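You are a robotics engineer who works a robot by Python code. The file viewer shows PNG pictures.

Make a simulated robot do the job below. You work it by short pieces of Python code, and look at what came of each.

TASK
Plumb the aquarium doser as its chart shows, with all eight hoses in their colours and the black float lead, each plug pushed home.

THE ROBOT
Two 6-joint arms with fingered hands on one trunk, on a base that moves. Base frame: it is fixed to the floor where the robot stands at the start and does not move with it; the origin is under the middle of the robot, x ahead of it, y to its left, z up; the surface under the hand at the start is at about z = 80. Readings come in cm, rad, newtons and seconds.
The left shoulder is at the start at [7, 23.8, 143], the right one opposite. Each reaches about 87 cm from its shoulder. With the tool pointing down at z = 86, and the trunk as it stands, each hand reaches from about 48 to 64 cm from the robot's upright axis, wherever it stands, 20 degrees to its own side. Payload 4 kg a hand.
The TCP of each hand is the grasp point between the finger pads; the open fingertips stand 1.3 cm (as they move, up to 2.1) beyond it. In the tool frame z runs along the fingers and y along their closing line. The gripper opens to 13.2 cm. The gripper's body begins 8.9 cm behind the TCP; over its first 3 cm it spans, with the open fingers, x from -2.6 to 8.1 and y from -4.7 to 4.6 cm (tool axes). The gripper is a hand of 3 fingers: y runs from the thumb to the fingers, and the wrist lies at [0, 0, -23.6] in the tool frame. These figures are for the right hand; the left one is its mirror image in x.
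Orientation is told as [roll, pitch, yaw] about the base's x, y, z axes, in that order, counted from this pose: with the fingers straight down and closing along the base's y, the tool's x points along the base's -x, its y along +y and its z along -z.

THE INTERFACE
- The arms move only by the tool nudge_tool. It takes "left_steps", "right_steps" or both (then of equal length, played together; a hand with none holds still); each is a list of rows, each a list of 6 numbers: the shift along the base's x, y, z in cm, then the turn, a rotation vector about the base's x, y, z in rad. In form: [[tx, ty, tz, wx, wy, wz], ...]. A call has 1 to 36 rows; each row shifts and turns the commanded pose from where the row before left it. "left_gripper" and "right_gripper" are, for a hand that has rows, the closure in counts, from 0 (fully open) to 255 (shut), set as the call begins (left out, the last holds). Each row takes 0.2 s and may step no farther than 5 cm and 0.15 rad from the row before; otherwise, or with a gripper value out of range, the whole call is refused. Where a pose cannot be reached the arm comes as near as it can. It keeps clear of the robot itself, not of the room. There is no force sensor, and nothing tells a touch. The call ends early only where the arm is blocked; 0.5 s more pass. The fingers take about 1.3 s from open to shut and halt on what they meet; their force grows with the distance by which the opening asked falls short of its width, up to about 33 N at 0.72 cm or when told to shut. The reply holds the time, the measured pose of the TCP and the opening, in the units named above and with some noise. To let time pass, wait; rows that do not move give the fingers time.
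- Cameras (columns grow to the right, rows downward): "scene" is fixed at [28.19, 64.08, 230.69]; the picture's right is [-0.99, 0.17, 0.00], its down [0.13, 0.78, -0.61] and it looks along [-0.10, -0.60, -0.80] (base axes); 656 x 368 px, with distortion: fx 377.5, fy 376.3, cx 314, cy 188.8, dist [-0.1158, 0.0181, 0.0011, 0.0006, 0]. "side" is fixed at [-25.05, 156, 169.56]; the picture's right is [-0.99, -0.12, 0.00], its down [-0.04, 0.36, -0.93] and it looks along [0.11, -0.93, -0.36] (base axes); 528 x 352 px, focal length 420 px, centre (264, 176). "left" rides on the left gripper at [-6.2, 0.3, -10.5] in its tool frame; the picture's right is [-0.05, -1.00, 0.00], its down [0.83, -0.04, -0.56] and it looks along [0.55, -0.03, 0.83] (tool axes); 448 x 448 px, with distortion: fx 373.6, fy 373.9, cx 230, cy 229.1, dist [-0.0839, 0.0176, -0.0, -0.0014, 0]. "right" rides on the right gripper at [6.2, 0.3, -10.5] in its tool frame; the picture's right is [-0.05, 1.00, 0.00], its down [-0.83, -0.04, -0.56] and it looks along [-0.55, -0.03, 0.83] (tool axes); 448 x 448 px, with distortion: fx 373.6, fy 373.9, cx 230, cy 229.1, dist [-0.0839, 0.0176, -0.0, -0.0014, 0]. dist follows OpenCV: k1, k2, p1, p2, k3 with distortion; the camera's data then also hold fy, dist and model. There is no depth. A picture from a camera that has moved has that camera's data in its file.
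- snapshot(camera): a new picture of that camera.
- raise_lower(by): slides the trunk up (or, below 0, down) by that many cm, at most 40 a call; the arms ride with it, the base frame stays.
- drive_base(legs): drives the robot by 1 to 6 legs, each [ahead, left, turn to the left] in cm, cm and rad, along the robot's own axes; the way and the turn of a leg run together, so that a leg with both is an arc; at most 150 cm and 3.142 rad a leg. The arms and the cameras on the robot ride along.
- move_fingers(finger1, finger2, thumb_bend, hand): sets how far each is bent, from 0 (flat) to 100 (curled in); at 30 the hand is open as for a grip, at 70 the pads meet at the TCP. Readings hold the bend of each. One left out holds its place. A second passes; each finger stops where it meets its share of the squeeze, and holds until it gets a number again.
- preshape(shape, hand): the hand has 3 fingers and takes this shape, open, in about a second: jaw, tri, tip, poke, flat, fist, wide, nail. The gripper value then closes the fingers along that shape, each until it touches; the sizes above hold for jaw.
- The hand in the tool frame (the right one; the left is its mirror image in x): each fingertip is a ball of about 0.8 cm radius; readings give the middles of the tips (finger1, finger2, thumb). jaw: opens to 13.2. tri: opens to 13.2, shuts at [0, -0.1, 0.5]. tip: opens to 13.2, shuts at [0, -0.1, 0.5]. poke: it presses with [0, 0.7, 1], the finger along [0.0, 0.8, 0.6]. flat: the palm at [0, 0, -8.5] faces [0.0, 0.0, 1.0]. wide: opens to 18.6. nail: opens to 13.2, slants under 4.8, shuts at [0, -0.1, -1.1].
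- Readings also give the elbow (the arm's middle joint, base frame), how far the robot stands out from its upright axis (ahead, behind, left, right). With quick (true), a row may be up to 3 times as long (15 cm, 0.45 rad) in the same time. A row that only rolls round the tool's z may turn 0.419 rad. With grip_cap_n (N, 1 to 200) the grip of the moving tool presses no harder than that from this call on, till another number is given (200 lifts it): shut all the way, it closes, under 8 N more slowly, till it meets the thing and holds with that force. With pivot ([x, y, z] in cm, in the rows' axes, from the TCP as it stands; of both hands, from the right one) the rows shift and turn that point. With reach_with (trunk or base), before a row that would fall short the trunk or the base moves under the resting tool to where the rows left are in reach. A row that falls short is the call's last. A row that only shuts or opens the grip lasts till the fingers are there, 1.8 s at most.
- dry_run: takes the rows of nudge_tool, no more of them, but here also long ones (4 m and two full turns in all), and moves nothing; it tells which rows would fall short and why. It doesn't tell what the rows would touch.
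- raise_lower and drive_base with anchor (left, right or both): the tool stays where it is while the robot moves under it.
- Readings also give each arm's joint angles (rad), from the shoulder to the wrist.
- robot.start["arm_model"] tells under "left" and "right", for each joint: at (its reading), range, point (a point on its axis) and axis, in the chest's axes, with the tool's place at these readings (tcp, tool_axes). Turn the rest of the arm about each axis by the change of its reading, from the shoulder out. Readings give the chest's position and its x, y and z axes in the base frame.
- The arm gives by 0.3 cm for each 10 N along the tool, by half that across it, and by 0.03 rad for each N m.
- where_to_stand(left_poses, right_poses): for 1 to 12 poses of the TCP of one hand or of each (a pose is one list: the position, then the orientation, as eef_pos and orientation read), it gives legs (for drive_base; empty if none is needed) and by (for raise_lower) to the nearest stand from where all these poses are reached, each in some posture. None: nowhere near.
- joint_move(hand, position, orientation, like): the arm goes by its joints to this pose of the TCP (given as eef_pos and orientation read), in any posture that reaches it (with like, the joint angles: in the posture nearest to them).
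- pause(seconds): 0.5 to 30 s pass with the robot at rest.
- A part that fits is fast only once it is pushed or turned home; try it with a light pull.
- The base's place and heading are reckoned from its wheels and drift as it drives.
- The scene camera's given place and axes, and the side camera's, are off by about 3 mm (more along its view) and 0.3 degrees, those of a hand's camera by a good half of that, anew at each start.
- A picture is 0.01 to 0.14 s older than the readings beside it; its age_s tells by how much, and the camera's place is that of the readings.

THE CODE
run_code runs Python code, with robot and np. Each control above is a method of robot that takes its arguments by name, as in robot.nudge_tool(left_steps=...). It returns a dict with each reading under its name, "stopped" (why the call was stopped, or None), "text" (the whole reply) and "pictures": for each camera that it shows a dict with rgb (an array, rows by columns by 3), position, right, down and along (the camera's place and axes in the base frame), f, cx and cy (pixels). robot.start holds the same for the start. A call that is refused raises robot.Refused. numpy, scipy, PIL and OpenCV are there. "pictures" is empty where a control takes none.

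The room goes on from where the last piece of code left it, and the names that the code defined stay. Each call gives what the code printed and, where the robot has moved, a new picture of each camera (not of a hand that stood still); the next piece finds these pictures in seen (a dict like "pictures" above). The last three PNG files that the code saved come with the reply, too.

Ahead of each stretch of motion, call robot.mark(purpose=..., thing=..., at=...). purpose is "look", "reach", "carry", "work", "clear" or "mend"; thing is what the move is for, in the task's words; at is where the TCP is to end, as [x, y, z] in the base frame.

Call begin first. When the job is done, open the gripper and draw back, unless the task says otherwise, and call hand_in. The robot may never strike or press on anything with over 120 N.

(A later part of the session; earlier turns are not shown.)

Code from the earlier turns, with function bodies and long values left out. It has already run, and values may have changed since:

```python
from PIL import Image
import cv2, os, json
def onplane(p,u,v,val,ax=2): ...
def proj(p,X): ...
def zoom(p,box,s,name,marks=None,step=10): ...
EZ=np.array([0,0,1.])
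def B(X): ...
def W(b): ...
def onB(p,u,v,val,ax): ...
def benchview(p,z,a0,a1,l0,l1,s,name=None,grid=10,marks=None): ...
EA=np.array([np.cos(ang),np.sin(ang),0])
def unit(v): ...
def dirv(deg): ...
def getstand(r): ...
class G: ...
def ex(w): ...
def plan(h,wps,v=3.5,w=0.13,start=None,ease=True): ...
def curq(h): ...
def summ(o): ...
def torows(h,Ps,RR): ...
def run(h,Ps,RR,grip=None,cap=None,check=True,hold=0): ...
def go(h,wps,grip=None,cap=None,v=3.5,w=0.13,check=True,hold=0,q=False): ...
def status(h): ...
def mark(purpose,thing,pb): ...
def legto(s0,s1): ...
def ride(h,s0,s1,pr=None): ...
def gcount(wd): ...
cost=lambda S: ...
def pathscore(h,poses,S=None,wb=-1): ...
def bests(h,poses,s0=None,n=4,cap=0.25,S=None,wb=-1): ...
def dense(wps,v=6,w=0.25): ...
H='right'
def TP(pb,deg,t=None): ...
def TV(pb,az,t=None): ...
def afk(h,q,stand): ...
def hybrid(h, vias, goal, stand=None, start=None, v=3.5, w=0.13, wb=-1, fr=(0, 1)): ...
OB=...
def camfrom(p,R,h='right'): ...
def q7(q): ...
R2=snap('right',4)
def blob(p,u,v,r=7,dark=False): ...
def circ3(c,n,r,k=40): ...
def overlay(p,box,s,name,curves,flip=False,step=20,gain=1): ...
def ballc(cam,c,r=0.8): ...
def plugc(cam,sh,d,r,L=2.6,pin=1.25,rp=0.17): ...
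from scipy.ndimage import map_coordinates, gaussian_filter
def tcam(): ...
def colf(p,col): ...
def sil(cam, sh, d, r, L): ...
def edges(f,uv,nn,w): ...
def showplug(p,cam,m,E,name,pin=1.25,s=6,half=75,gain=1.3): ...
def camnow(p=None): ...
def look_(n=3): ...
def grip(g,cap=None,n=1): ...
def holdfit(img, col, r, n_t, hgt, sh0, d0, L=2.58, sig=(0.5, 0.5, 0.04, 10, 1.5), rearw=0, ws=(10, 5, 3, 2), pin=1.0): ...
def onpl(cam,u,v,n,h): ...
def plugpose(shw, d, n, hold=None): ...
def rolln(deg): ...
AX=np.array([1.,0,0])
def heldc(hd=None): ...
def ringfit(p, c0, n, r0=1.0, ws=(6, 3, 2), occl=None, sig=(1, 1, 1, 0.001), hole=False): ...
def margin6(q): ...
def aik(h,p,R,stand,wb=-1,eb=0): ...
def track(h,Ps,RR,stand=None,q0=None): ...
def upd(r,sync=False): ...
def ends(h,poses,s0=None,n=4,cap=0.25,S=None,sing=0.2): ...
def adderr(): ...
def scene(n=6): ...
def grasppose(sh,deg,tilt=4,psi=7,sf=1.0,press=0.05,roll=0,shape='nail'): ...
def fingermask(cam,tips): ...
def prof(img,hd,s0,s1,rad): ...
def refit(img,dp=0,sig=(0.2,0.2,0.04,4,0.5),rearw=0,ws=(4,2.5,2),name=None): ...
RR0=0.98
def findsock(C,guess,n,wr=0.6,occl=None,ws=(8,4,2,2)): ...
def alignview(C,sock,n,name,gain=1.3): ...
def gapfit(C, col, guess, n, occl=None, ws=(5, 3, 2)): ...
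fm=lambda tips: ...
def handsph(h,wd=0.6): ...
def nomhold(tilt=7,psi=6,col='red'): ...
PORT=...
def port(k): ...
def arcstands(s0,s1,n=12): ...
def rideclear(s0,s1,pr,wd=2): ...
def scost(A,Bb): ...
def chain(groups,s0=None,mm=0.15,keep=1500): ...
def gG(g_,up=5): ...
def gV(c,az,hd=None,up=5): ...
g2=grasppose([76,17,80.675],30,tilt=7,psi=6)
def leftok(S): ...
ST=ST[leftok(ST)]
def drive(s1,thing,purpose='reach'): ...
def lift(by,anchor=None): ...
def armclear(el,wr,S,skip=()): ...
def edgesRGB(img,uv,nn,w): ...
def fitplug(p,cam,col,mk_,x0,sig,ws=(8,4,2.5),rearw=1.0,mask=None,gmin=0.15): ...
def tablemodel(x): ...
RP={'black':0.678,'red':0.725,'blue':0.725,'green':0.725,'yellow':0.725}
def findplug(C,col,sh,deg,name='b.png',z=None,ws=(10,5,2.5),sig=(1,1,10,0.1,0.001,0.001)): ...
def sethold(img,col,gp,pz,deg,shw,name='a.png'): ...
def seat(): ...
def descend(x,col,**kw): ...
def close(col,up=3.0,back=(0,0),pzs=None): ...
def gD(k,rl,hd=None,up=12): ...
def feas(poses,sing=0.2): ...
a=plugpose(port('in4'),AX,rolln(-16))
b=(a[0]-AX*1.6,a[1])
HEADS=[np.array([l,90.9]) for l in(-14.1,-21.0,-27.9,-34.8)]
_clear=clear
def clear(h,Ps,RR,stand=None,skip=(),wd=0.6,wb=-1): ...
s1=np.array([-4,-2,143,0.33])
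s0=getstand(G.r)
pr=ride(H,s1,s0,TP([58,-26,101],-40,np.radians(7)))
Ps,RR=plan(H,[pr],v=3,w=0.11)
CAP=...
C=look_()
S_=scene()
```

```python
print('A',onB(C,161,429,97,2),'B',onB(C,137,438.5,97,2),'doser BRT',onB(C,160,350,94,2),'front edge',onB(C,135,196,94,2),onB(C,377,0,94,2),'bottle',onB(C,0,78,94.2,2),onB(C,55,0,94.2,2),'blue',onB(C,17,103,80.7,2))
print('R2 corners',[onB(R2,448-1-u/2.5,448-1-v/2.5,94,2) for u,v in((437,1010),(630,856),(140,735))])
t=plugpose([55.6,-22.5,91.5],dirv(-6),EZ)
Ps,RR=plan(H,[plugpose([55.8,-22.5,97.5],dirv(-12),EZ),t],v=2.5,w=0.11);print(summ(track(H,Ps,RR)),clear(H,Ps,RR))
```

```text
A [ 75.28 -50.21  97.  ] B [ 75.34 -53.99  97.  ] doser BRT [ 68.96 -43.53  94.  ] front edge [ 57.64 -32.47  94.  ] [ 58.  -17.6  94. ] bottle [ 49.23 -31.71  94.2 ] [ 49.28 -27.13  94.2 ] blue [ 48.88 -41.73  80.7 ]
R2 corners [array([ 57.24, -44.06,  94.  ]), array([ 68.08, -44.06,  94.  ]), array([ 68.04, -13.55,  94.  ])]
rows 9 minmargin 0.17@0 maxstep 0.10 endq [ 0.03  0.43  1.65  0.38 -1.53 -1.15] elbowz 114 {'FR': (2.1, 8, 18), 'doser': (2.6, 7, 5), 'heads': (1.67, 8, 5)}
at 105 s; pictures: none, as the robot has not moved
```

```python
t=plugpose([55.3,-22.5,91.5],dirv(-6),EZ)
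go(H,[plugpose([55.5,-22.8,97.5],dirv(-12),EZ),t],v=2.5,w=0.11);adderr()
C=look_(4);overlay(C,(0,0,448,448),2.4,'a.png',[proj(C,circ3(W(port(k)),EA,0.98)) for k in PORT]+heldc())
```

```text
t=108.1 right [ 53.19 -22.11  90.45] err [-0.04  0.19 -0.08] [-0.001, 0.0, 0.004] w 0.59 q [ 0.02  0.42  1.66  0.36 -1.54 -1.15] tips [[1.21, 1.03, -1.21], [-1.11, 1.2, -1.13], [0.01, -1.12, -1.25]]
at 108 s; pictures: scene, right, side, a.png
```

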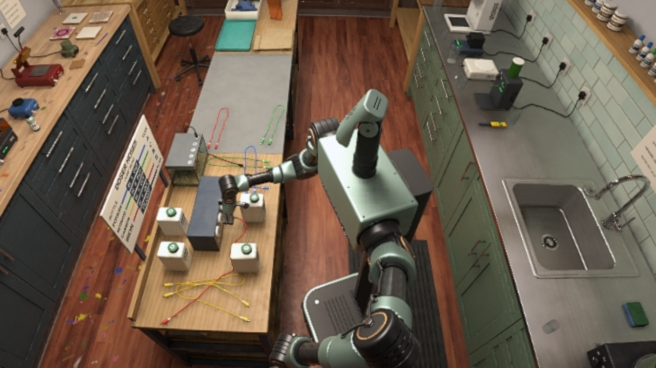

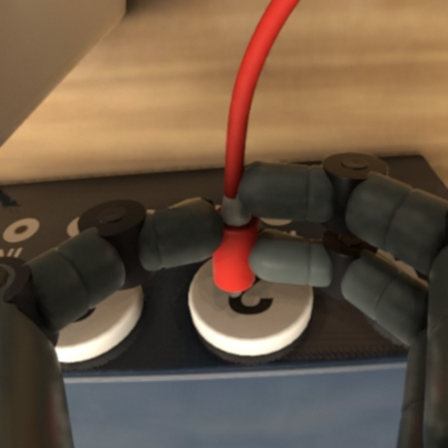

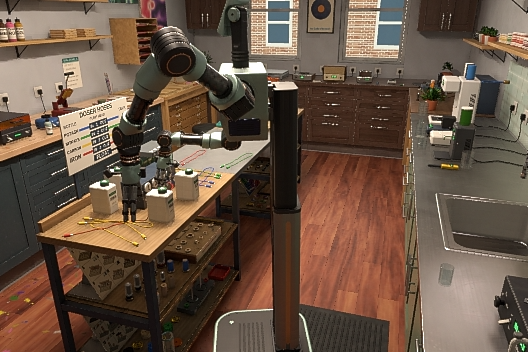

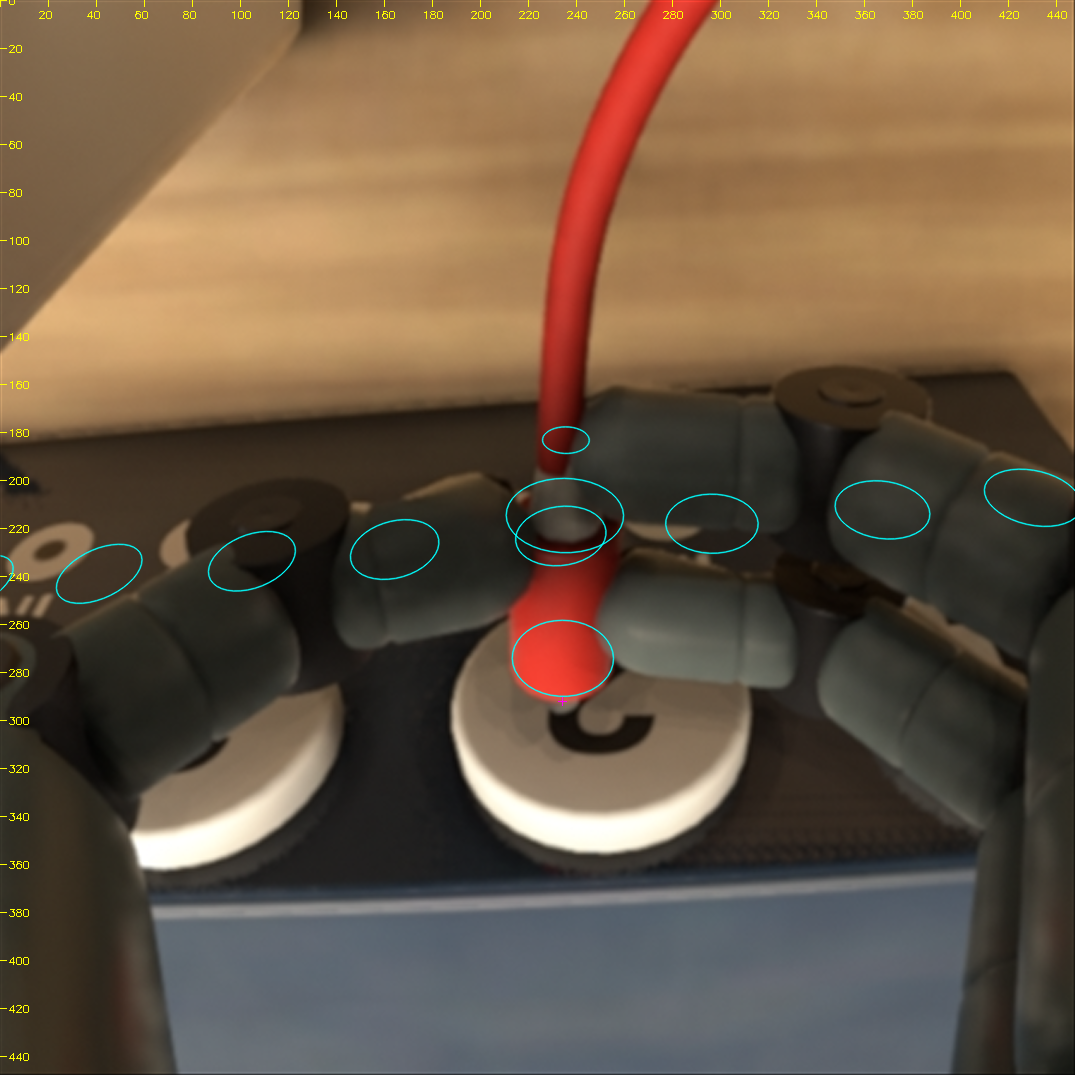

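```python
def vedge(C,u,v,w=4):
    g=gaussian_filter(C['rgb'].astype(float).mean(2),0.7);E,gr=edges(g,np.array([[u,v]],float),np.array([[0,1.]]),w);return E[0]
be=[onB(C,*vedge(C,u,v),80,2) for u,v in((5,184),(60,179),(120,174),(190,169),(270,163),(400,155))];print(np.array(be))
be=np.array(be);print('slope',np.polyfit(be[:,1],be[:,0],1))
print('corner',onB(C,421,154,80,2))
for a in(57.4,57.7,58.0):
    x,E,e=ringfit(C,onB(C,20,229,a,0),AX,0.98,sig=(0.001,1,1,0.2),ws=(4,2,2));print('ring',x,e)
for a in(56.5,56.8,57.1):
    print(a,'head2 L/R',onB(C,188.5,292,a,0),onB(C,312,291,a,0),'top front',onB(C,250,339,a,0),'top back',onB(C,250,355,a+0.95,0))
print('top edge',[onB(C,u,v,57.8,0) for u,v in((80,376),(240,374),(400,363))])
print('bottle',onB(C,125,18,80,2),onB(C,0,147,94.2,2),onB(C,0,147,86,2))
```

```text
[[ 57.77 -37.74  80.  ]
 [ 57.85 -33.86  80.  ]
 [ 57.97 -29.84  80.  ]
 [ 58.05 -25.32  80.  ]
 [ 58.09 -20.29  80.  ]
 [ 58.33 -12.16  80.  ]]
slope [ 0.02 58.57]
corner [ 58.39 -10.82  80.  ]
ring [ 57.4  -33.99  85.41   0.98] 0.2483975958763024
ring [ 57.7  -34.31  85.03   1.  ] 0.24878622936528316
ring [ 58.   -34.63  84.66   1.03] 0.24710200758075393
56.5 head2 L/R [ 56.5  -24.25  91.13] [ 56.5  -19.69  91.5 ] top front [ 56.5  -22.02  93.3 ] top back [ 57.45 -22.09  93.35]
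56.8 head2 L/R [ 56.8  -24.32  90.89] [ 56.8  -19.64  91.26] top front [ 56.8  -22.04  93.12] top back [ 57.75 -22.1   93.18]
57.1 head2 L/R [ 57.1  -24.39  90.64] [ 57.1  -19.59  91.02] top front [ 57.1  -22.05  92.93] top back [ 58.05 -22.11  93.  ]
top edge [array([ 57.8 , -28.29,  93.66]), array([ 57.8 , -22.48,  93.85]), array([ 57.8 , -17.  ,  93.86])]
bottle [ 49.12 -27.    80.  ] [ 48.43 -26.01  94.2 ] [ 52.29 -32.18  86.  ]
at 108 s; pictures: none, as the robot has not moved
```

```python
OB0={k:(np.array(a,float),np.array(b,float)) for k,(a,b) in OB.items()}
HEADS0=[np.array([l,90.75]) for l in(-14.1,-21.0,-27.9,-34.8)]
G.dr=np.zeros(3);G.fy=0
def setdrift(da,dl,fy=None):
    G.dr=np.array([da,dl,0.])
    if fy is not None: G.fy=fy
    for k,(a,b) in OB0.items(): OB[k]=(a+G.dr,b+G.dr)
def port(k): return np.array([58.2,PORT[k],85.1])+G.dr
def clear(h,Ps,RR,stand=None,skip=(),wd=0.6,wb=-1):
    res=_clear(h,Ps,RR,stand,tuple(skip)+('heads',),wd,wb);L=handsph(h,wd);best=(9,)
    for i,(p,R) in enumerate(zip(Ps,RR)):
        C=p+L[:,:3]@R.T-G.dr
        for c in HEADS0:
            d=np.hypot(np.maximum(np.linalg.norm(C[:,1:]-c,axis=1)-2.5,0),np.maximum(57.25-C[:,0],0))-L[:,3]
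            if d.min()<best[0]:best=(round(float(d.min()),2),i,int(d.argmin()))
    if best[0]<4:res['heads']=best
    return res
setdrift(-0.5,-1.1,-0.02)
refit(C,sig=(0.2,0.2,0.04,2,0.7));seat()
def daxis(pitch=0,yaw=0): return unit([1,G.fy+np.radians(yaw),np.radians(pitch)])
def dpose(sock,gap,rl,pitch=0,yaw=0):
    # pin tip gap cm before the port, on its axis
    d=daxis(pitch,yaw);tip=np.array(sock)-daxis()*gap
    return plugpose(tip-d*G.hold['pin'],d,rolln(rl))
sock=port('in4');rl=-14
for pt in(0,2,4):
    f=dpose(sock,-1.0,rl,pt);print(pt,clear(H,[f[0]],[f[1]]))
pre=dpose(sock,1.45,rl,2)
Ps,RR=plan(H,[dpose(sock+[0,5,7],1.5,-7,1,-4),dpose(sock+[0,-0.3,5.5],1.5,rl,2),pre],v=2.2,w=0.1);print(summ(track(H,Ps,RR)),clear(H,Ps,RR))
```

```text
refit [ 0.1  -0.02  0.01  0.55  0.04] rms 0.52 n 23 sh [-2.29 -0.11 -0.68] d [-0.99 -0.04  0.13]
tips s [3.59 1.29 2.32] above [0.06 0.29 0.26] yaw 2.4 tilt 7.7
0 {'doser': (0.3, 0, 1), 'FR': (0.9, 0, 27), 'cFR': (3.0, 0, 27), 'heads': (-0.35, 0, 9)}
2 {'doser': (0.4, 0, 1), 'FR': (0.9, 0, 27), 'cFR': (2.9, 0, 27), 'heads': (-0.19, 0, 9)}
4 {'doser': (0.4, 0, 1), 'FR': (0.9, 0, 27), 'cFR': (2.7, 0, 27), 'table': (3.9, 0, 16), 'heads': (-0.04, 0, 9)}
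rows 10 minmargin 0.50@0 maxstep 0.15 endq [-0.1   0.74  1.27  1.04 -1.04 -1.57] elbowz 115 {'FR': (-0.0, 9, 23), 'cFR': (2.4, 9, 27), 'doser': (2.5, 0, 5), 'heads': (1.54, 0, 5)}
at 108 s; pictures: none, as the robot has not moved
```

```python
for r_ in(-10,-15,-20,-25,-30,-35,-40):
    f=dpose(sock,-1.0,r_,1,2);b=dpose(sock,1.3,r_,0,0)
    print(r_,clear(H,[f[0]],[f[1]]),clear(H,[b[0]],[b[1]]).get('FR'),aik(H,*f,getstand(G.r))[:2])
```

```text
-10 {'doser': (0.4, 0, 1), 'FR': (0.7, 0, 27), 'cFR': (2.8, 0, 27), 'heads': (-0.13, 0, 9)} (0.2, 0, 27) (array([ 0.02,  0.69,  1.19,  0.91, -1.12, -1.6 ]), np.float64(0.5483448270364876))
-15 {'doser': (0.4, 0, 1), 'FR': (1.5, 0, 27), 'cFR': (3.5, 0, 27), 'heads': (-0.13, 0, 9)} (0.5, 0, 23) (array([ 0.03,  0.71,  1.13,  1.05, -1.11, -1.69]), np.float64(0.4857871692597374))
-20 {'doser': (0.4, 0, 1), 'FR': (2.3, 0, 27), 'table': (3.7, 0, 16), 'heads': (-0.14, 0, 9)} (0.7, 0, 12) (array([ 0.05,  0.72,  1.05,  1.18, -1.11, -1.79]), np.float64(0.40861407329045096))
-25 {'doser': (0.4, 0, 1), 'FR': (3.0, 0, 12), 'table': (3.4, 0, 16), 'heads': (-0.14, 0, 9)} (0.8, 0, 12) (array([ 0.08,  0.72,  0.95,  1.3 , -1.12, -1.9 ]), np.float64(0.31391618917837205))
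-30 {'doser': (0.4, 0, 1), 'table': (3.1, 0, 16), 'FR': (3.2, 0, 10), 'heads': (-0.06, 0, 9)} (1.0, 0, 10) (array([ 0.13,  0.72,  0.84,  1.41, -1.16, -2.02]), np.float64(0.19585916997496977))
-35 {'doser': (0.4, 0, 1), 'table': (2.8, 0, 16), 'FR': (3.2, 0, 10), 'heads': (0.19, 0, 11)} (1.0, 0, 10) (array([ 0.21,  0.71,  0.68,  1.49, -1.21, -2.15]), np.float64(0.040230237869366525))
-40 {'doser': (-0.2, 0, 31), 'table': (2.5, 0, 16), 'FR': (3.3, 0, 10), 'heads': (-0.03, 0, 9)} (1.1, 0, 10) (array([ 0.35,  0.69,  0.43,  1.53, -1.28, -2.32]), np.float64(-0.2140726730420831))
at 108 s; pictures: none, as the robot has not moved
```

```python
rl=-22
Ps,RR=plan(H,[dpose(sock+[0,5,7],1.5,-11,0,-4),dpose(sock+[0,0,5.5],1.35,rl,0),dpose(sock+[0,0,1.6],1.35,rl,0),dpose(sock,0.8,rl,1,2)],v=2.0,w=0.1);print(summ(track(H,Ps,RR)),clear(H,Ps,RR))
run(H,Ps,RR);status(H);adderr()
C=look_(6);overlay(C,(60,60,400,400),3,'a.png',[proj(C,circ3(W(port(k)),EA,0.98)) for k in PORT]+heldc())
```

```text
rows 10 minmargin 0.48@9 maxstep 0.19 endq [-0.03  0.75  1.1   1.26 -1.08 -1.8 ] elbowz 115 {'FR': (0.8, 8, 12), 'doser': (2.2, 9, 1), 'cFR': (2.9, 4, 27), 'table': (3.6, 9, 16), 'heads': (1.56, 0, 5)}
t=111.2 right [ 54.07 -33.85  83.98] err [ 0.32  0.2  -0.2 ] [-0.0, 0.002, -0.003] w 0.54 q [-0.01  0.73  1.1   1.24 -1.08 -1.79] tips [[1.15, 0.81, -1.24], [-1.17, 1.09, -1.1], [-0.05, -1.06, -1.18]]
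at 111 s; pictures: scene, right, side, a.png
```

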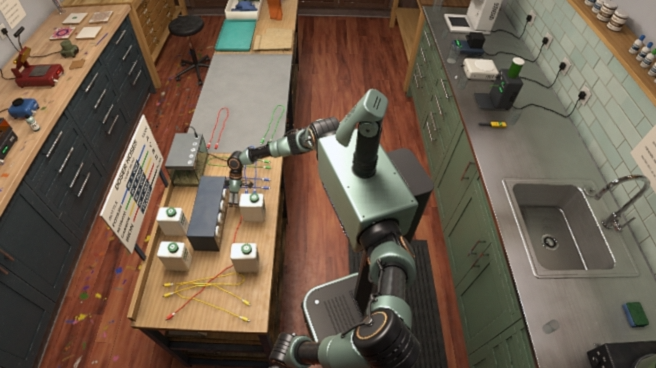

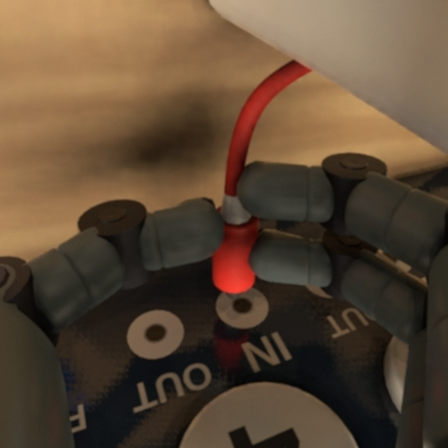

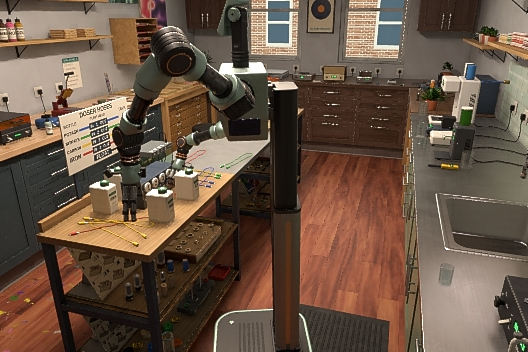

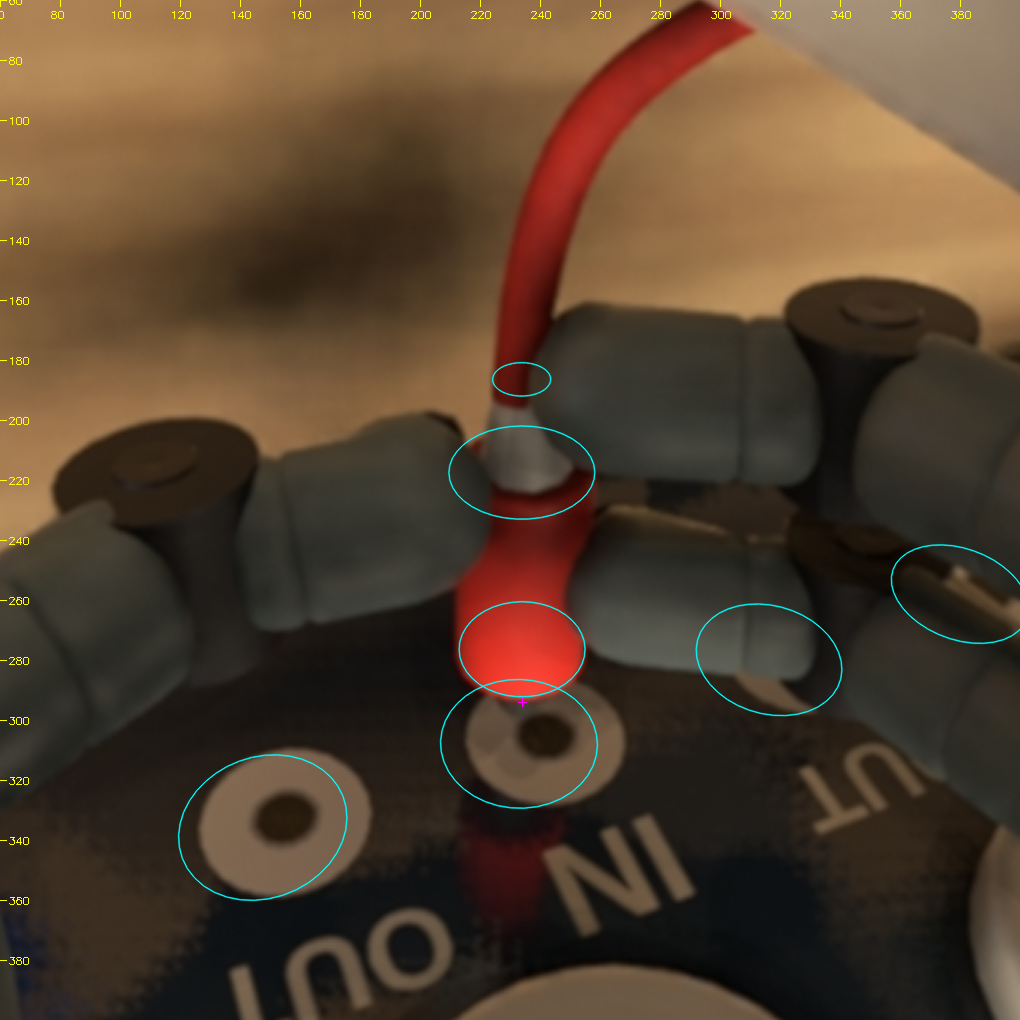

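```python
import time
C=look_(6)
refit(C,name='a.png');seat()
sock=port('in4');print(sock,RR0)
g=B(onplane(C,242,306,0,0)) if False else onB(C,242,306,sock[0],0)
print('guess',g)
s4,E=findsock(C,g,-AX)
g2=onB(C,155,334,sock[0],0);print(g2)
so,E2=findsock(C,g2,-AX)
print(s4,so,so-s4)
overlay(C,np.array([110,200,330,380]),4,'b.png',heldc()+[proj(C,circ3(W(s4),W(-AX),RR0)),proj(C,circ3(W(so),W(-AX),RR0))],gain=1.2)
Image.fromarray(C['rgb']).save('c.png')
```

```text
refit [ 0.04 -0.02  0.01 -0.77  0.16] rms 0.26 n 21 sh [-2.34 -0.13 -0.69] d [-0.99 -0.06  0.13]
tips s [3.58 1.28 2.28] above [0.09 0.25 0.18] yaw 3.2 tilt 7.5
[ 57.7 -34.3  85.1] 0.98
guess [ 57.7  -33.97  85.2 ]
ring [ 57.7  -33.97  85.17   1.  ] by radius [ 57.45 -34.05  85.34] res 0.08 n 37
[ 57.7  -37.3   85.18]
ring [ 57.7  -37.29  85.13   1.01] by radius [ 57.35 -37.3   85.36] res 0.11 n 48
[ 57.55 -34.02  85.27] [ 57.49 -37.3   85.27] [-0.06 -3.28 -0.  ]
at 111 s; pictures: a.png, b.png, c.png
```

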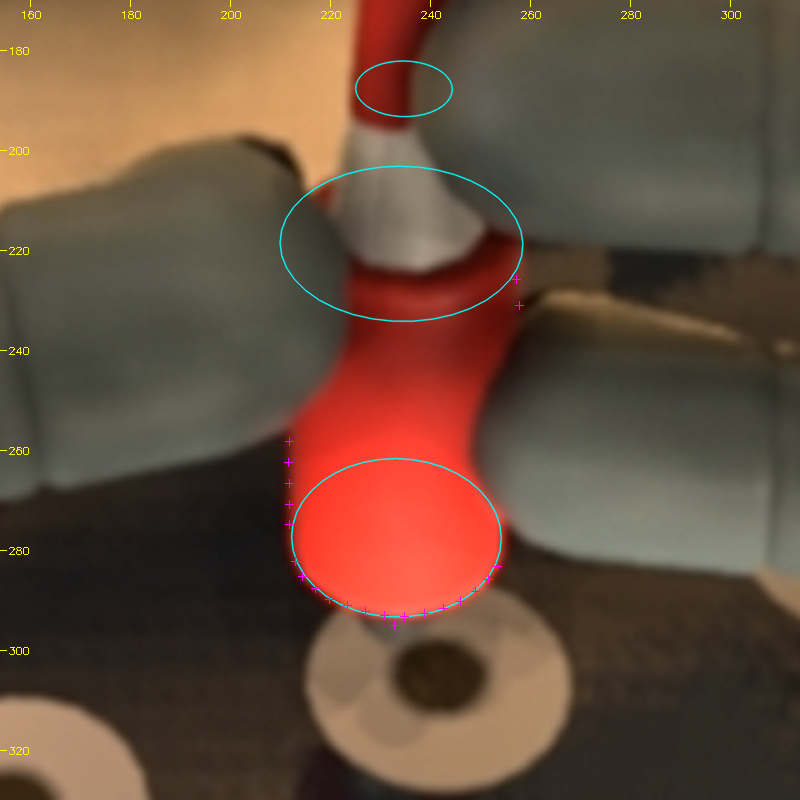

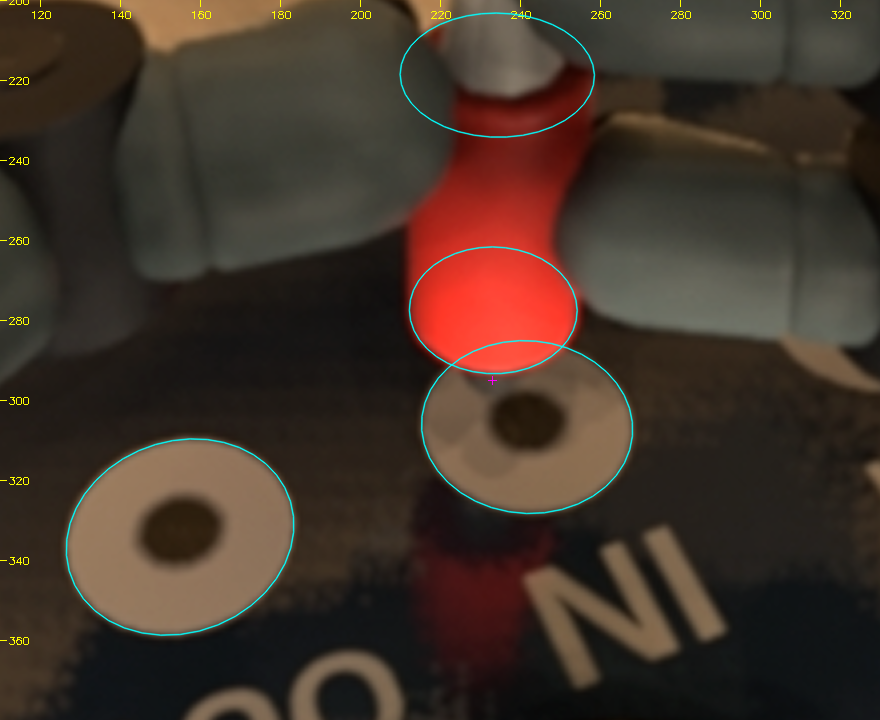

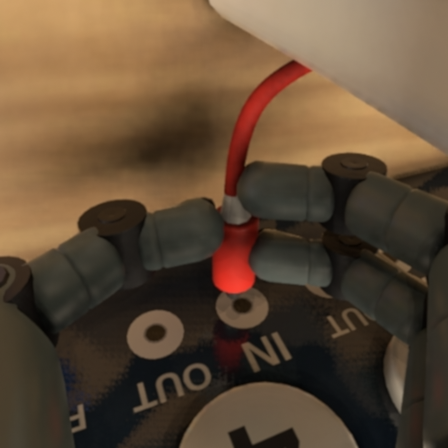

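```python
sock=np.array([57.48,-34.04,85.31])
fin=dpose(sock,-1.0,-22,0.5,1)
print(clear(H,[fin[0]],[fin[1]]))
mark('work','red hose plug into doser IN 4',fin[0])
go(H,[dpose(sock,0.35,-22,0.5,1)],v=0.5,w=0.03)
C=look_(6);refit(C);seat()
s,E=findsock(C,sock,-AX)
so,E2=findsock(C,sock+[0,-3.27,0],-AX)
alignview(C,s,-AX,'a.png')
```

```text
{'doser': (0.8, 0, 1), 'FR': (2.3, 0, 27), 'table': (3.8, 0, 16), 'heads': (0.2, 0, 9)}
t=111.7 right [ 53.98 -33.54  84.26] err [ 0.17  0.23 -0.2 ] [-0.001, -0.0, 0.004] w 0.54 q [-0.02  0.73  1.11  1.24 -1.09 -1.77] tips [[1.15, 0.81, -1.24], [-1.17, 1.09, -1.1], [-0.05, -1.06, -1.18]]
refit [-0.03 -0.    0.02 -1.08  0.11] rms 0.42 n 21 sh [-2.31 -0.13 -0.72] d [-0.99 -0.07  0.13]
tips s [3.56 1.26 2.22] above [0.07 0.23 0.16] yaw 4.2 tilt 7.4
ring [ 57.48 -34.1   85.24   0.98] by radius [ 57.43 -34.12  85.27] res 0.16 n 36
ring [ 57.48 -37.35  85.19   0.99] by radius [ 57.36 -37.35  85.28] res 0.14 n 48
gap 0.36 miss [0.   0.04 0.07]
at 112 s; pictures: scene, right, side, a.png
```

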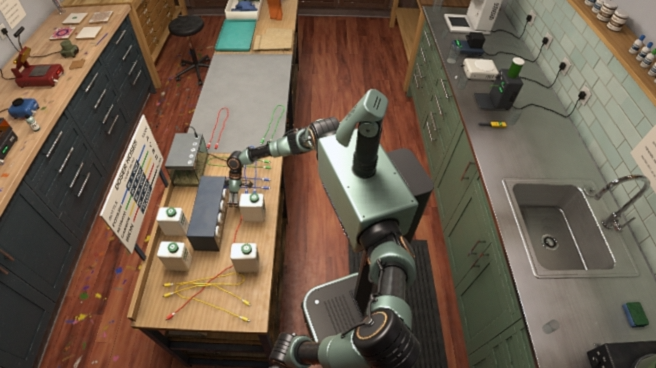

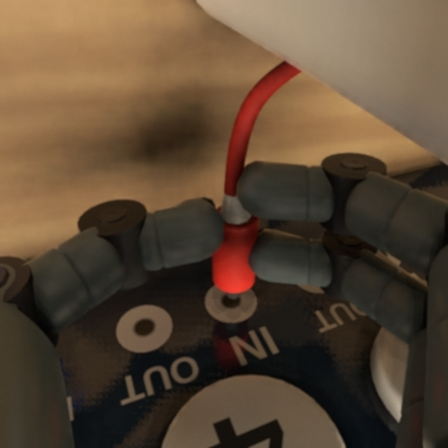

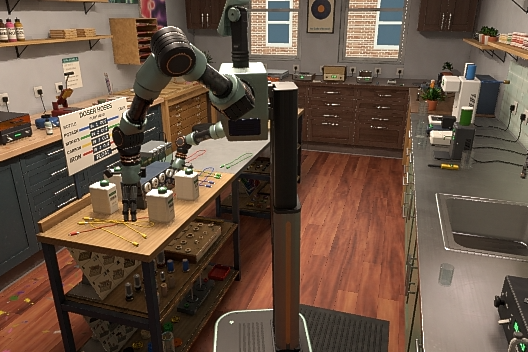

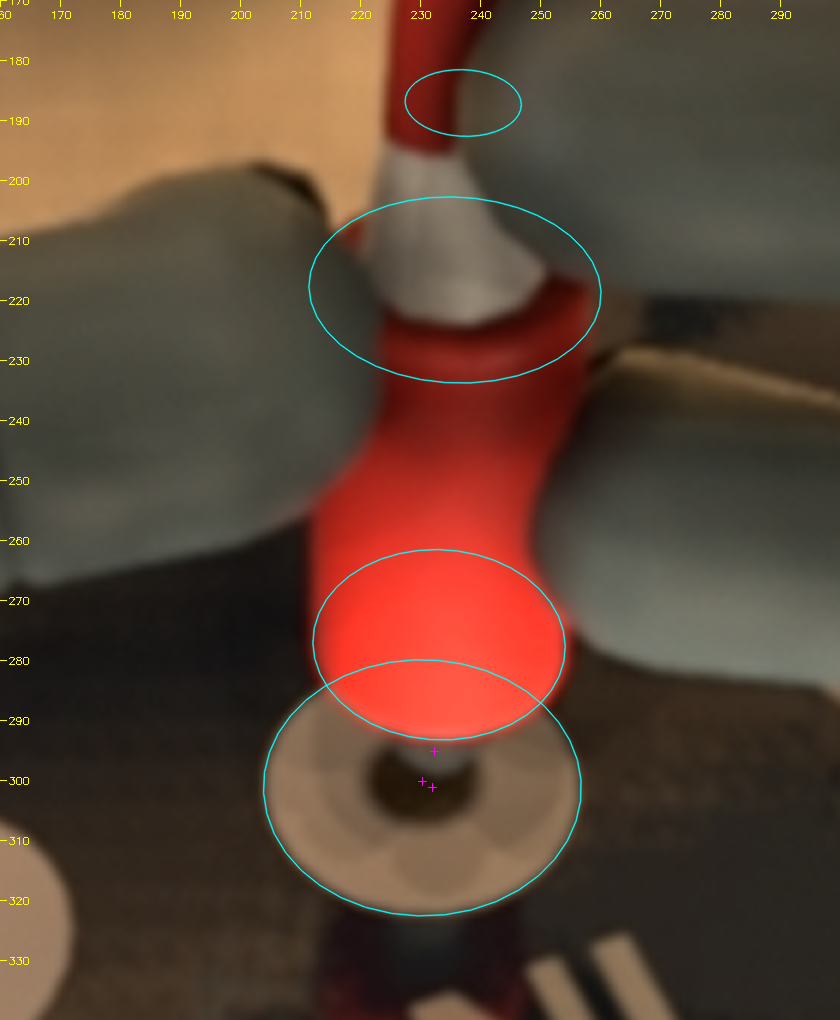

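```python
sock=np.array([57.45,s[1],s[2]])
go(H,[dpose(sock,-0.5,-22,0.5,0.5)],v=0.3,w=0.03)
C=look_(6);h0=dict(G.hold);refit(C,sig=(0.3,0.2,0.04,2,0.5));seat()
so,E2=findsock(C,sock+[0,-3.27,0],-AX)
alignview(C,sock,-AX,'a.png')
```

```text
t=113.0 right [ 54.67 -33.79  84.23] err [-0.    0.07 -0.14] [0.005, 0.005, -0.003] w 0.54 q [ 0.02  0.73  1.07  1.24 -1.1  -1.8 ] tips [[1.15, 0.81, -1.24], [-1.17, 1.09, -1.1], [-0.05, -1.06, -1.18]]
refit [-0.05  0.01  0.01  0.67  0.06] rms 0.28 n 21 sh [-2.26 -0.12 -0.73] d [-0.99 -0.06  0.13]
tips s [3.5  1.2  2.19] above [0.06 0.22 0.16] yaw 3.6 tilt 7.4
ring [ 57.45 -37.21  85.4    0.96] by radius [ 57.66 -37.2   85.25] res 0.10 n 48
gap -0.45 miss [0.   0.   0.01]
at 113 s; pictures: scene, right, side, a.png
```

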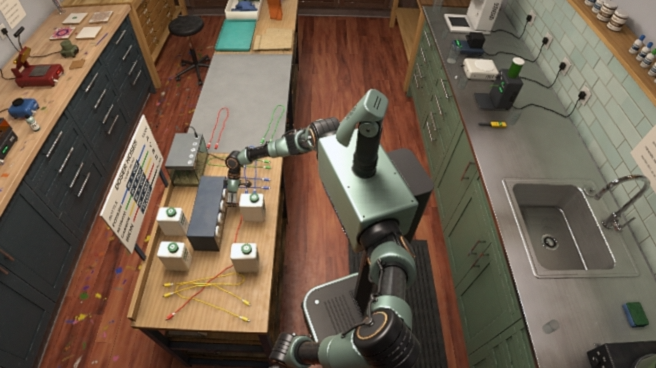

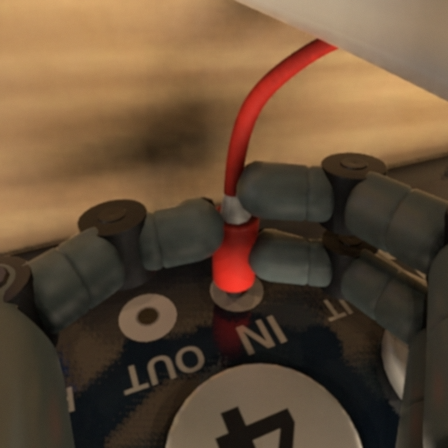

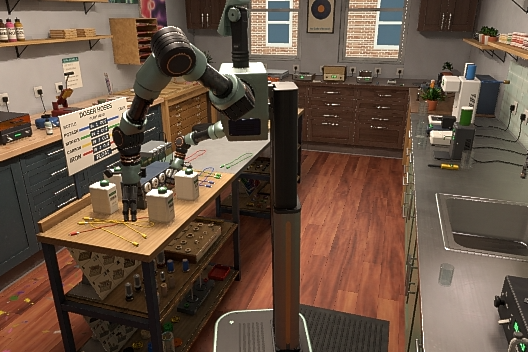

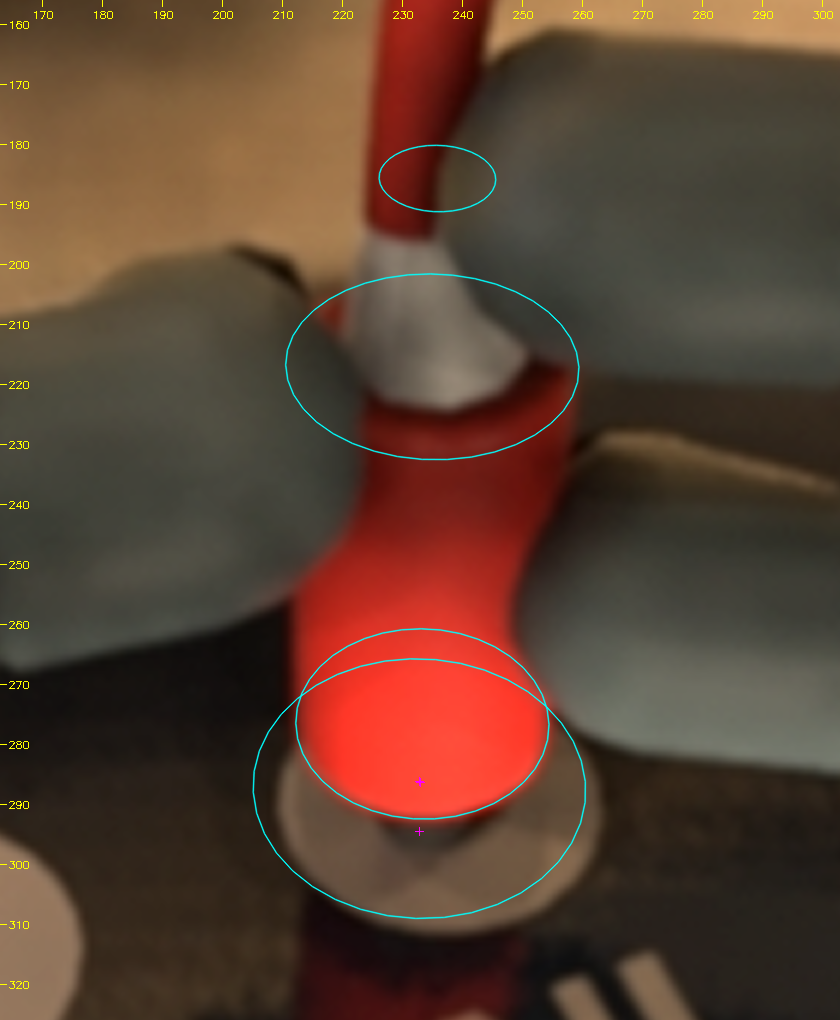

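```python
sock=np.array([57.58,sock[1]+0.09,sock[2]+0.04])
go(H,[dpose(sock,-1.35,-22,0.5,0.5)],v=0.3,w=0.03,hold=1)
C=look_(6);refit(C,sig=(0.5,0.2,0.04,2,0.5),ws=(8,4,2));seat()
so,E2=findsock(C,sock+[0,-3.27,0],-AX)
x,y=gapfit(C,'red',so+[0,3.27,0],-AX,occl=fingermask(tcam(),G.r['right_fingertips']))
alignview(C,x[:3],-AX,'a.png')
```

```text
t=114.3 right [ 55.41 -33.62  84.3 ] err [-0.29  0.15 -0.12] [-0.004, 0.001, 0.003] w 0.47 q [ 0.06  0.71  1.03  1.21 -1.11 -1.8 ] tips [[1.15, 0.81, -1.24], [-1.26, 1.26, -1.14], [-0.05, -1.06, -1.18]]
refit [-0.17  0.06 -0.02  1.93 -0.18] rms 0.44 n 22 sh [-2.1  -0.05 -0.73] d [-0.99 -0.03  0.13]
tips s [3.31 0.92 2.06] above [0.08 0.29 0.18] yaw 1.6 tilt 7.6
ring [ 57.58 -37.22  85.51   0.95] by radius [ 57.87 -37.21  85.28] res 0.11 n 39
ring [ 57.75 -34.01  85.42   0.97] gap 0.117 lat 0.017 r 0.705 rms 0.31
gap -1.01 miss [ 0.    0.04 -0.12]
at 114 s; pictures: scene, right, side, a.png
```

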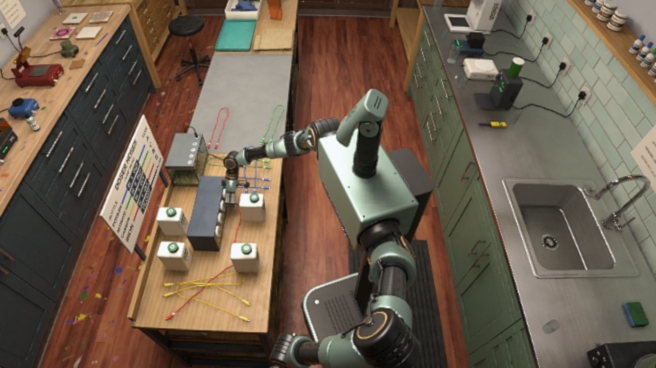

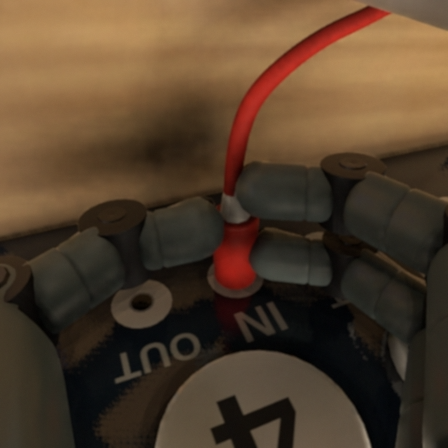

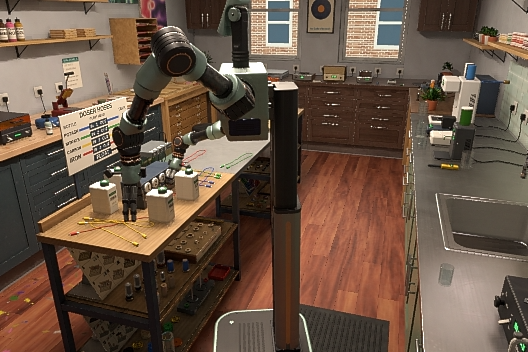

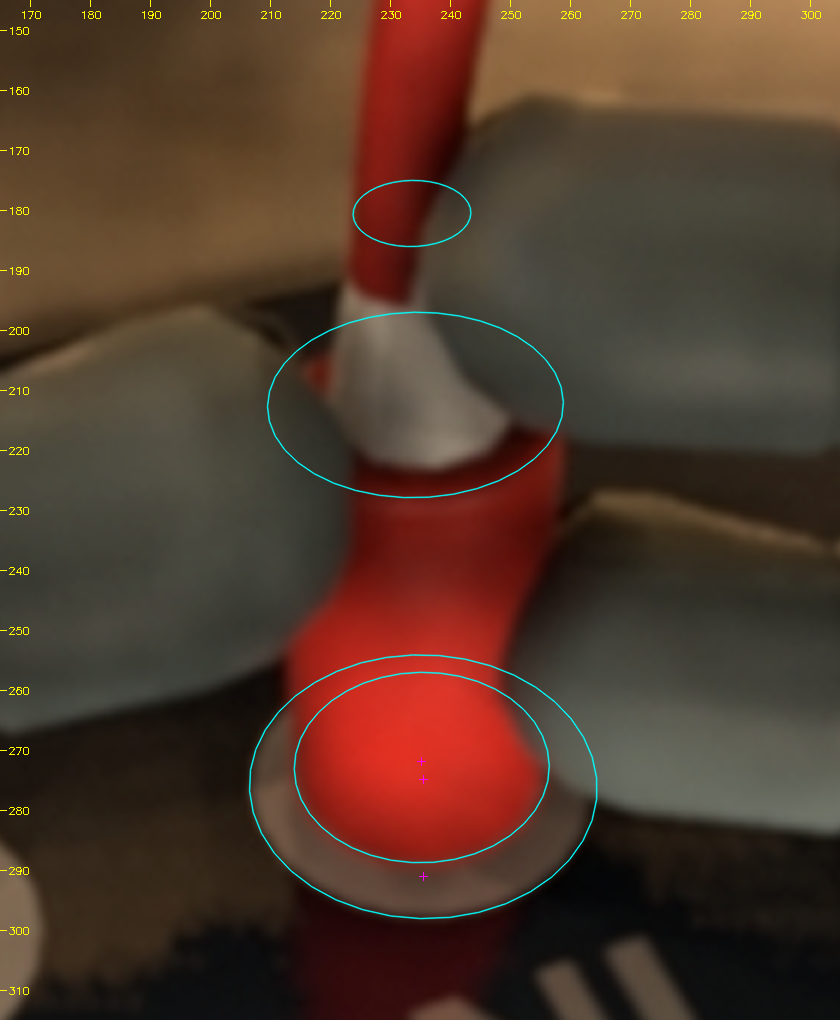

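```python
def gapfit(C,col,guess,n,occl=None,ws=(5,3,2),q=False):
    n=np.array(n,float);ax=2 if abs(n[2])>0.5 else 0;sig=[1,1,1,0.2];sig[ax]=0.001
    c=proj(C,W(guess));up=proj(C,W(np.array(guess)+n))-c;up/=np.linalg.norm(up)
    oc=lambda uv:(((uv-uv.mean(0))@up)<0.15*np.ptp(uv@up))*(1 if occl is None else occl(uv))
    x,E,e=ringfit(C,np.array(guess,float),n,RR0,sig=sig,ws=ws,occl=oc)
    k=x[3]/RR0;lat=unit(np.cross(n,x[:3]-B(C['position'])))
    mk_=lambda y:(W(x[:3]+n*y[0]+lat*y[1]),W(unit(-n+lat*y[3])),y[2]*k,2.64*k)
    y,E2,e2=fitplug(C,C,col,mk_,[0.05,0,RP[col],0],[0.3,0.1,0.01,0.03],ws=(4,2,2),rearw=0,mask=occl)
    if not q: print('ring',x,'gap %.3f lat %.3f r %.3f yaw %.1f rms %.2f'%(y[0]/k,y[1],y[2],np.degrees(y[3]),e2))
    G.gm=mk_(y);return x,y
def FM(): return fingermask(tcam(),G.r['right_fingertips'])
x,y=gapfit(C,'red',x[:3],-AX,occl=FM());C0=C
p,R=G.cmd[H]
go(H,[(p+daxis()*0.25,R)],v=0.2,hold=1)
C=look_(6);refit(C,sig=(0.5,0.2,0.04,2,0.5),ws=(8,4,2));seat()
so,E2=findsock(C,sock+[0.3,-3.27,0],-AX)
x,y=gapfit(C,'red',so+[0,3.27,0],-AX,occl=FM())
Image.fromarray(np.hstack([zoom(c_['rgb'],(190,180,290,320),6,None) for c_ in (C0,C)])).save('a.png')
```

```text
ring [ 57.75 -34.01  85.42   0.97] gap 0.130 lat 0.014 r 0.713 yaw -1.3 rms 0.44
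t=115.0 right [ 55.56 -33.67  84.35] err [-0.39  0.1  -0.07] [-0.004, 0.001, 0.003] w 0.43 q [ 0.07  0.71  1.03  1.2  -1.12 -1.81] tips [[1.15, 0.81, -1.24], [-1.14, 1.24, -1.01], [-0.05, -1.06, -1.18]]
refit [-0.02 -0.   -0.01 -0.22 -0.18] rms 0.42 n 20 sh [-2.07 -0.05 -0.72] d [-0.99 -0.03  0.14]
tips s [3.29 1.01 2.03] above [0.08 0.16 0.19] yaw 1.9 tilt 7.7
ring [ 57.88 -37.22  85.37   0.96] by radius [ 58.04 -37.21  85.25] res 0.09 n 37
ring [ 57.97 -33.99  85.34   0.98] gap 0.052 lat 0.011 r 0.714 yaw -1.1 rms 0.39
at 115 s; pictures: scene, side, a.png
```

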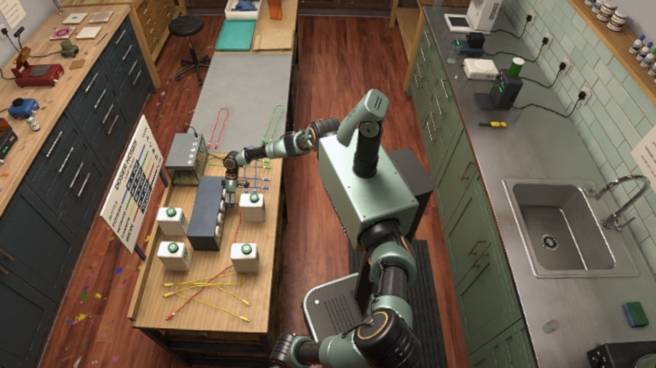

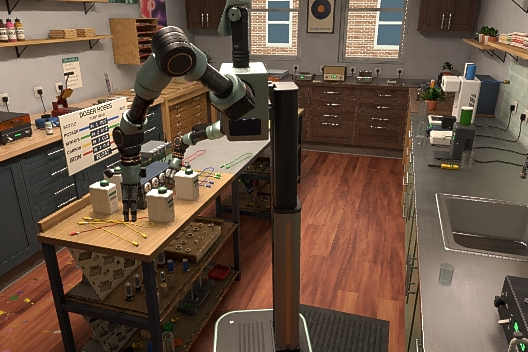

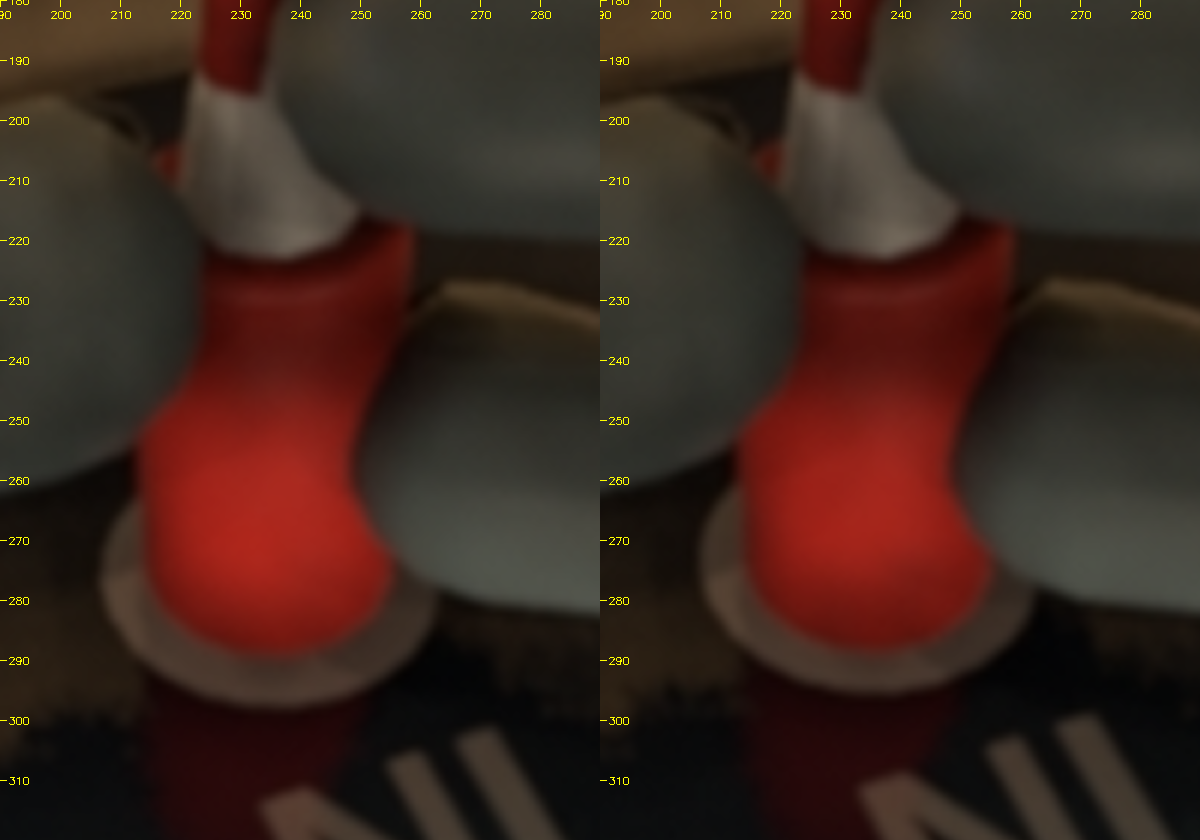

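```python
C0=C;p,R=G.cmd[H]
go(H,[(p+daxis()*0.22,R)],v=0.2,hold=1)
C=look_(6);refit(C,sig=(0.5,0.2,0.04,2,0.5),ws=(8,4,2));seat()
so,E2=findsock(C,sock+[0.5,-3.27,0],-AX)
x,y=gapfit(C,'red',so+[0,3.27,0],-AX,occl=FM())
Image.fromarray(np.hstack([zoom(c_['rgb'],(190,180,290,320),6,None) for c_ in (C0,C)])).save('a.png')
```

```text
t=115.7 right [ 55.58 -33.64  84.32] err [-0.58  0.14 -0.1 ] [-0.004, 0.003, 0.001] w 0.43 q [ 0.07  0.71  1.02  1.2  -1.12 -1.81] tips [[1.15, 0.81, -1.24], [-1.14, 1.24, -1.01], [-0.05, -1.06, -1.18]]
refit [ 0.04 -0.01 -0.01 -0.28 -0.15] rms 0.40 n 20 sh [-2.11 -0.07 -0.7 ] d [-0.99 -0.04  0.14]
tips s [3.34 1.06 2.07] above [0.09 0.17 0.19] yaw 2.1 tilt 7.9
ring [ 58.08 -37.25  85.41   0.96] by radius [ 58.26 -37.25  85.27] res 0.09 n 37
ring [ 58.19 -34.02  85.37   0.98] gap 0.063 lat 0.007 r 0.716 yaw -0.9 rms 0.39
at 116 s; pictures: scene, side, a.png
```

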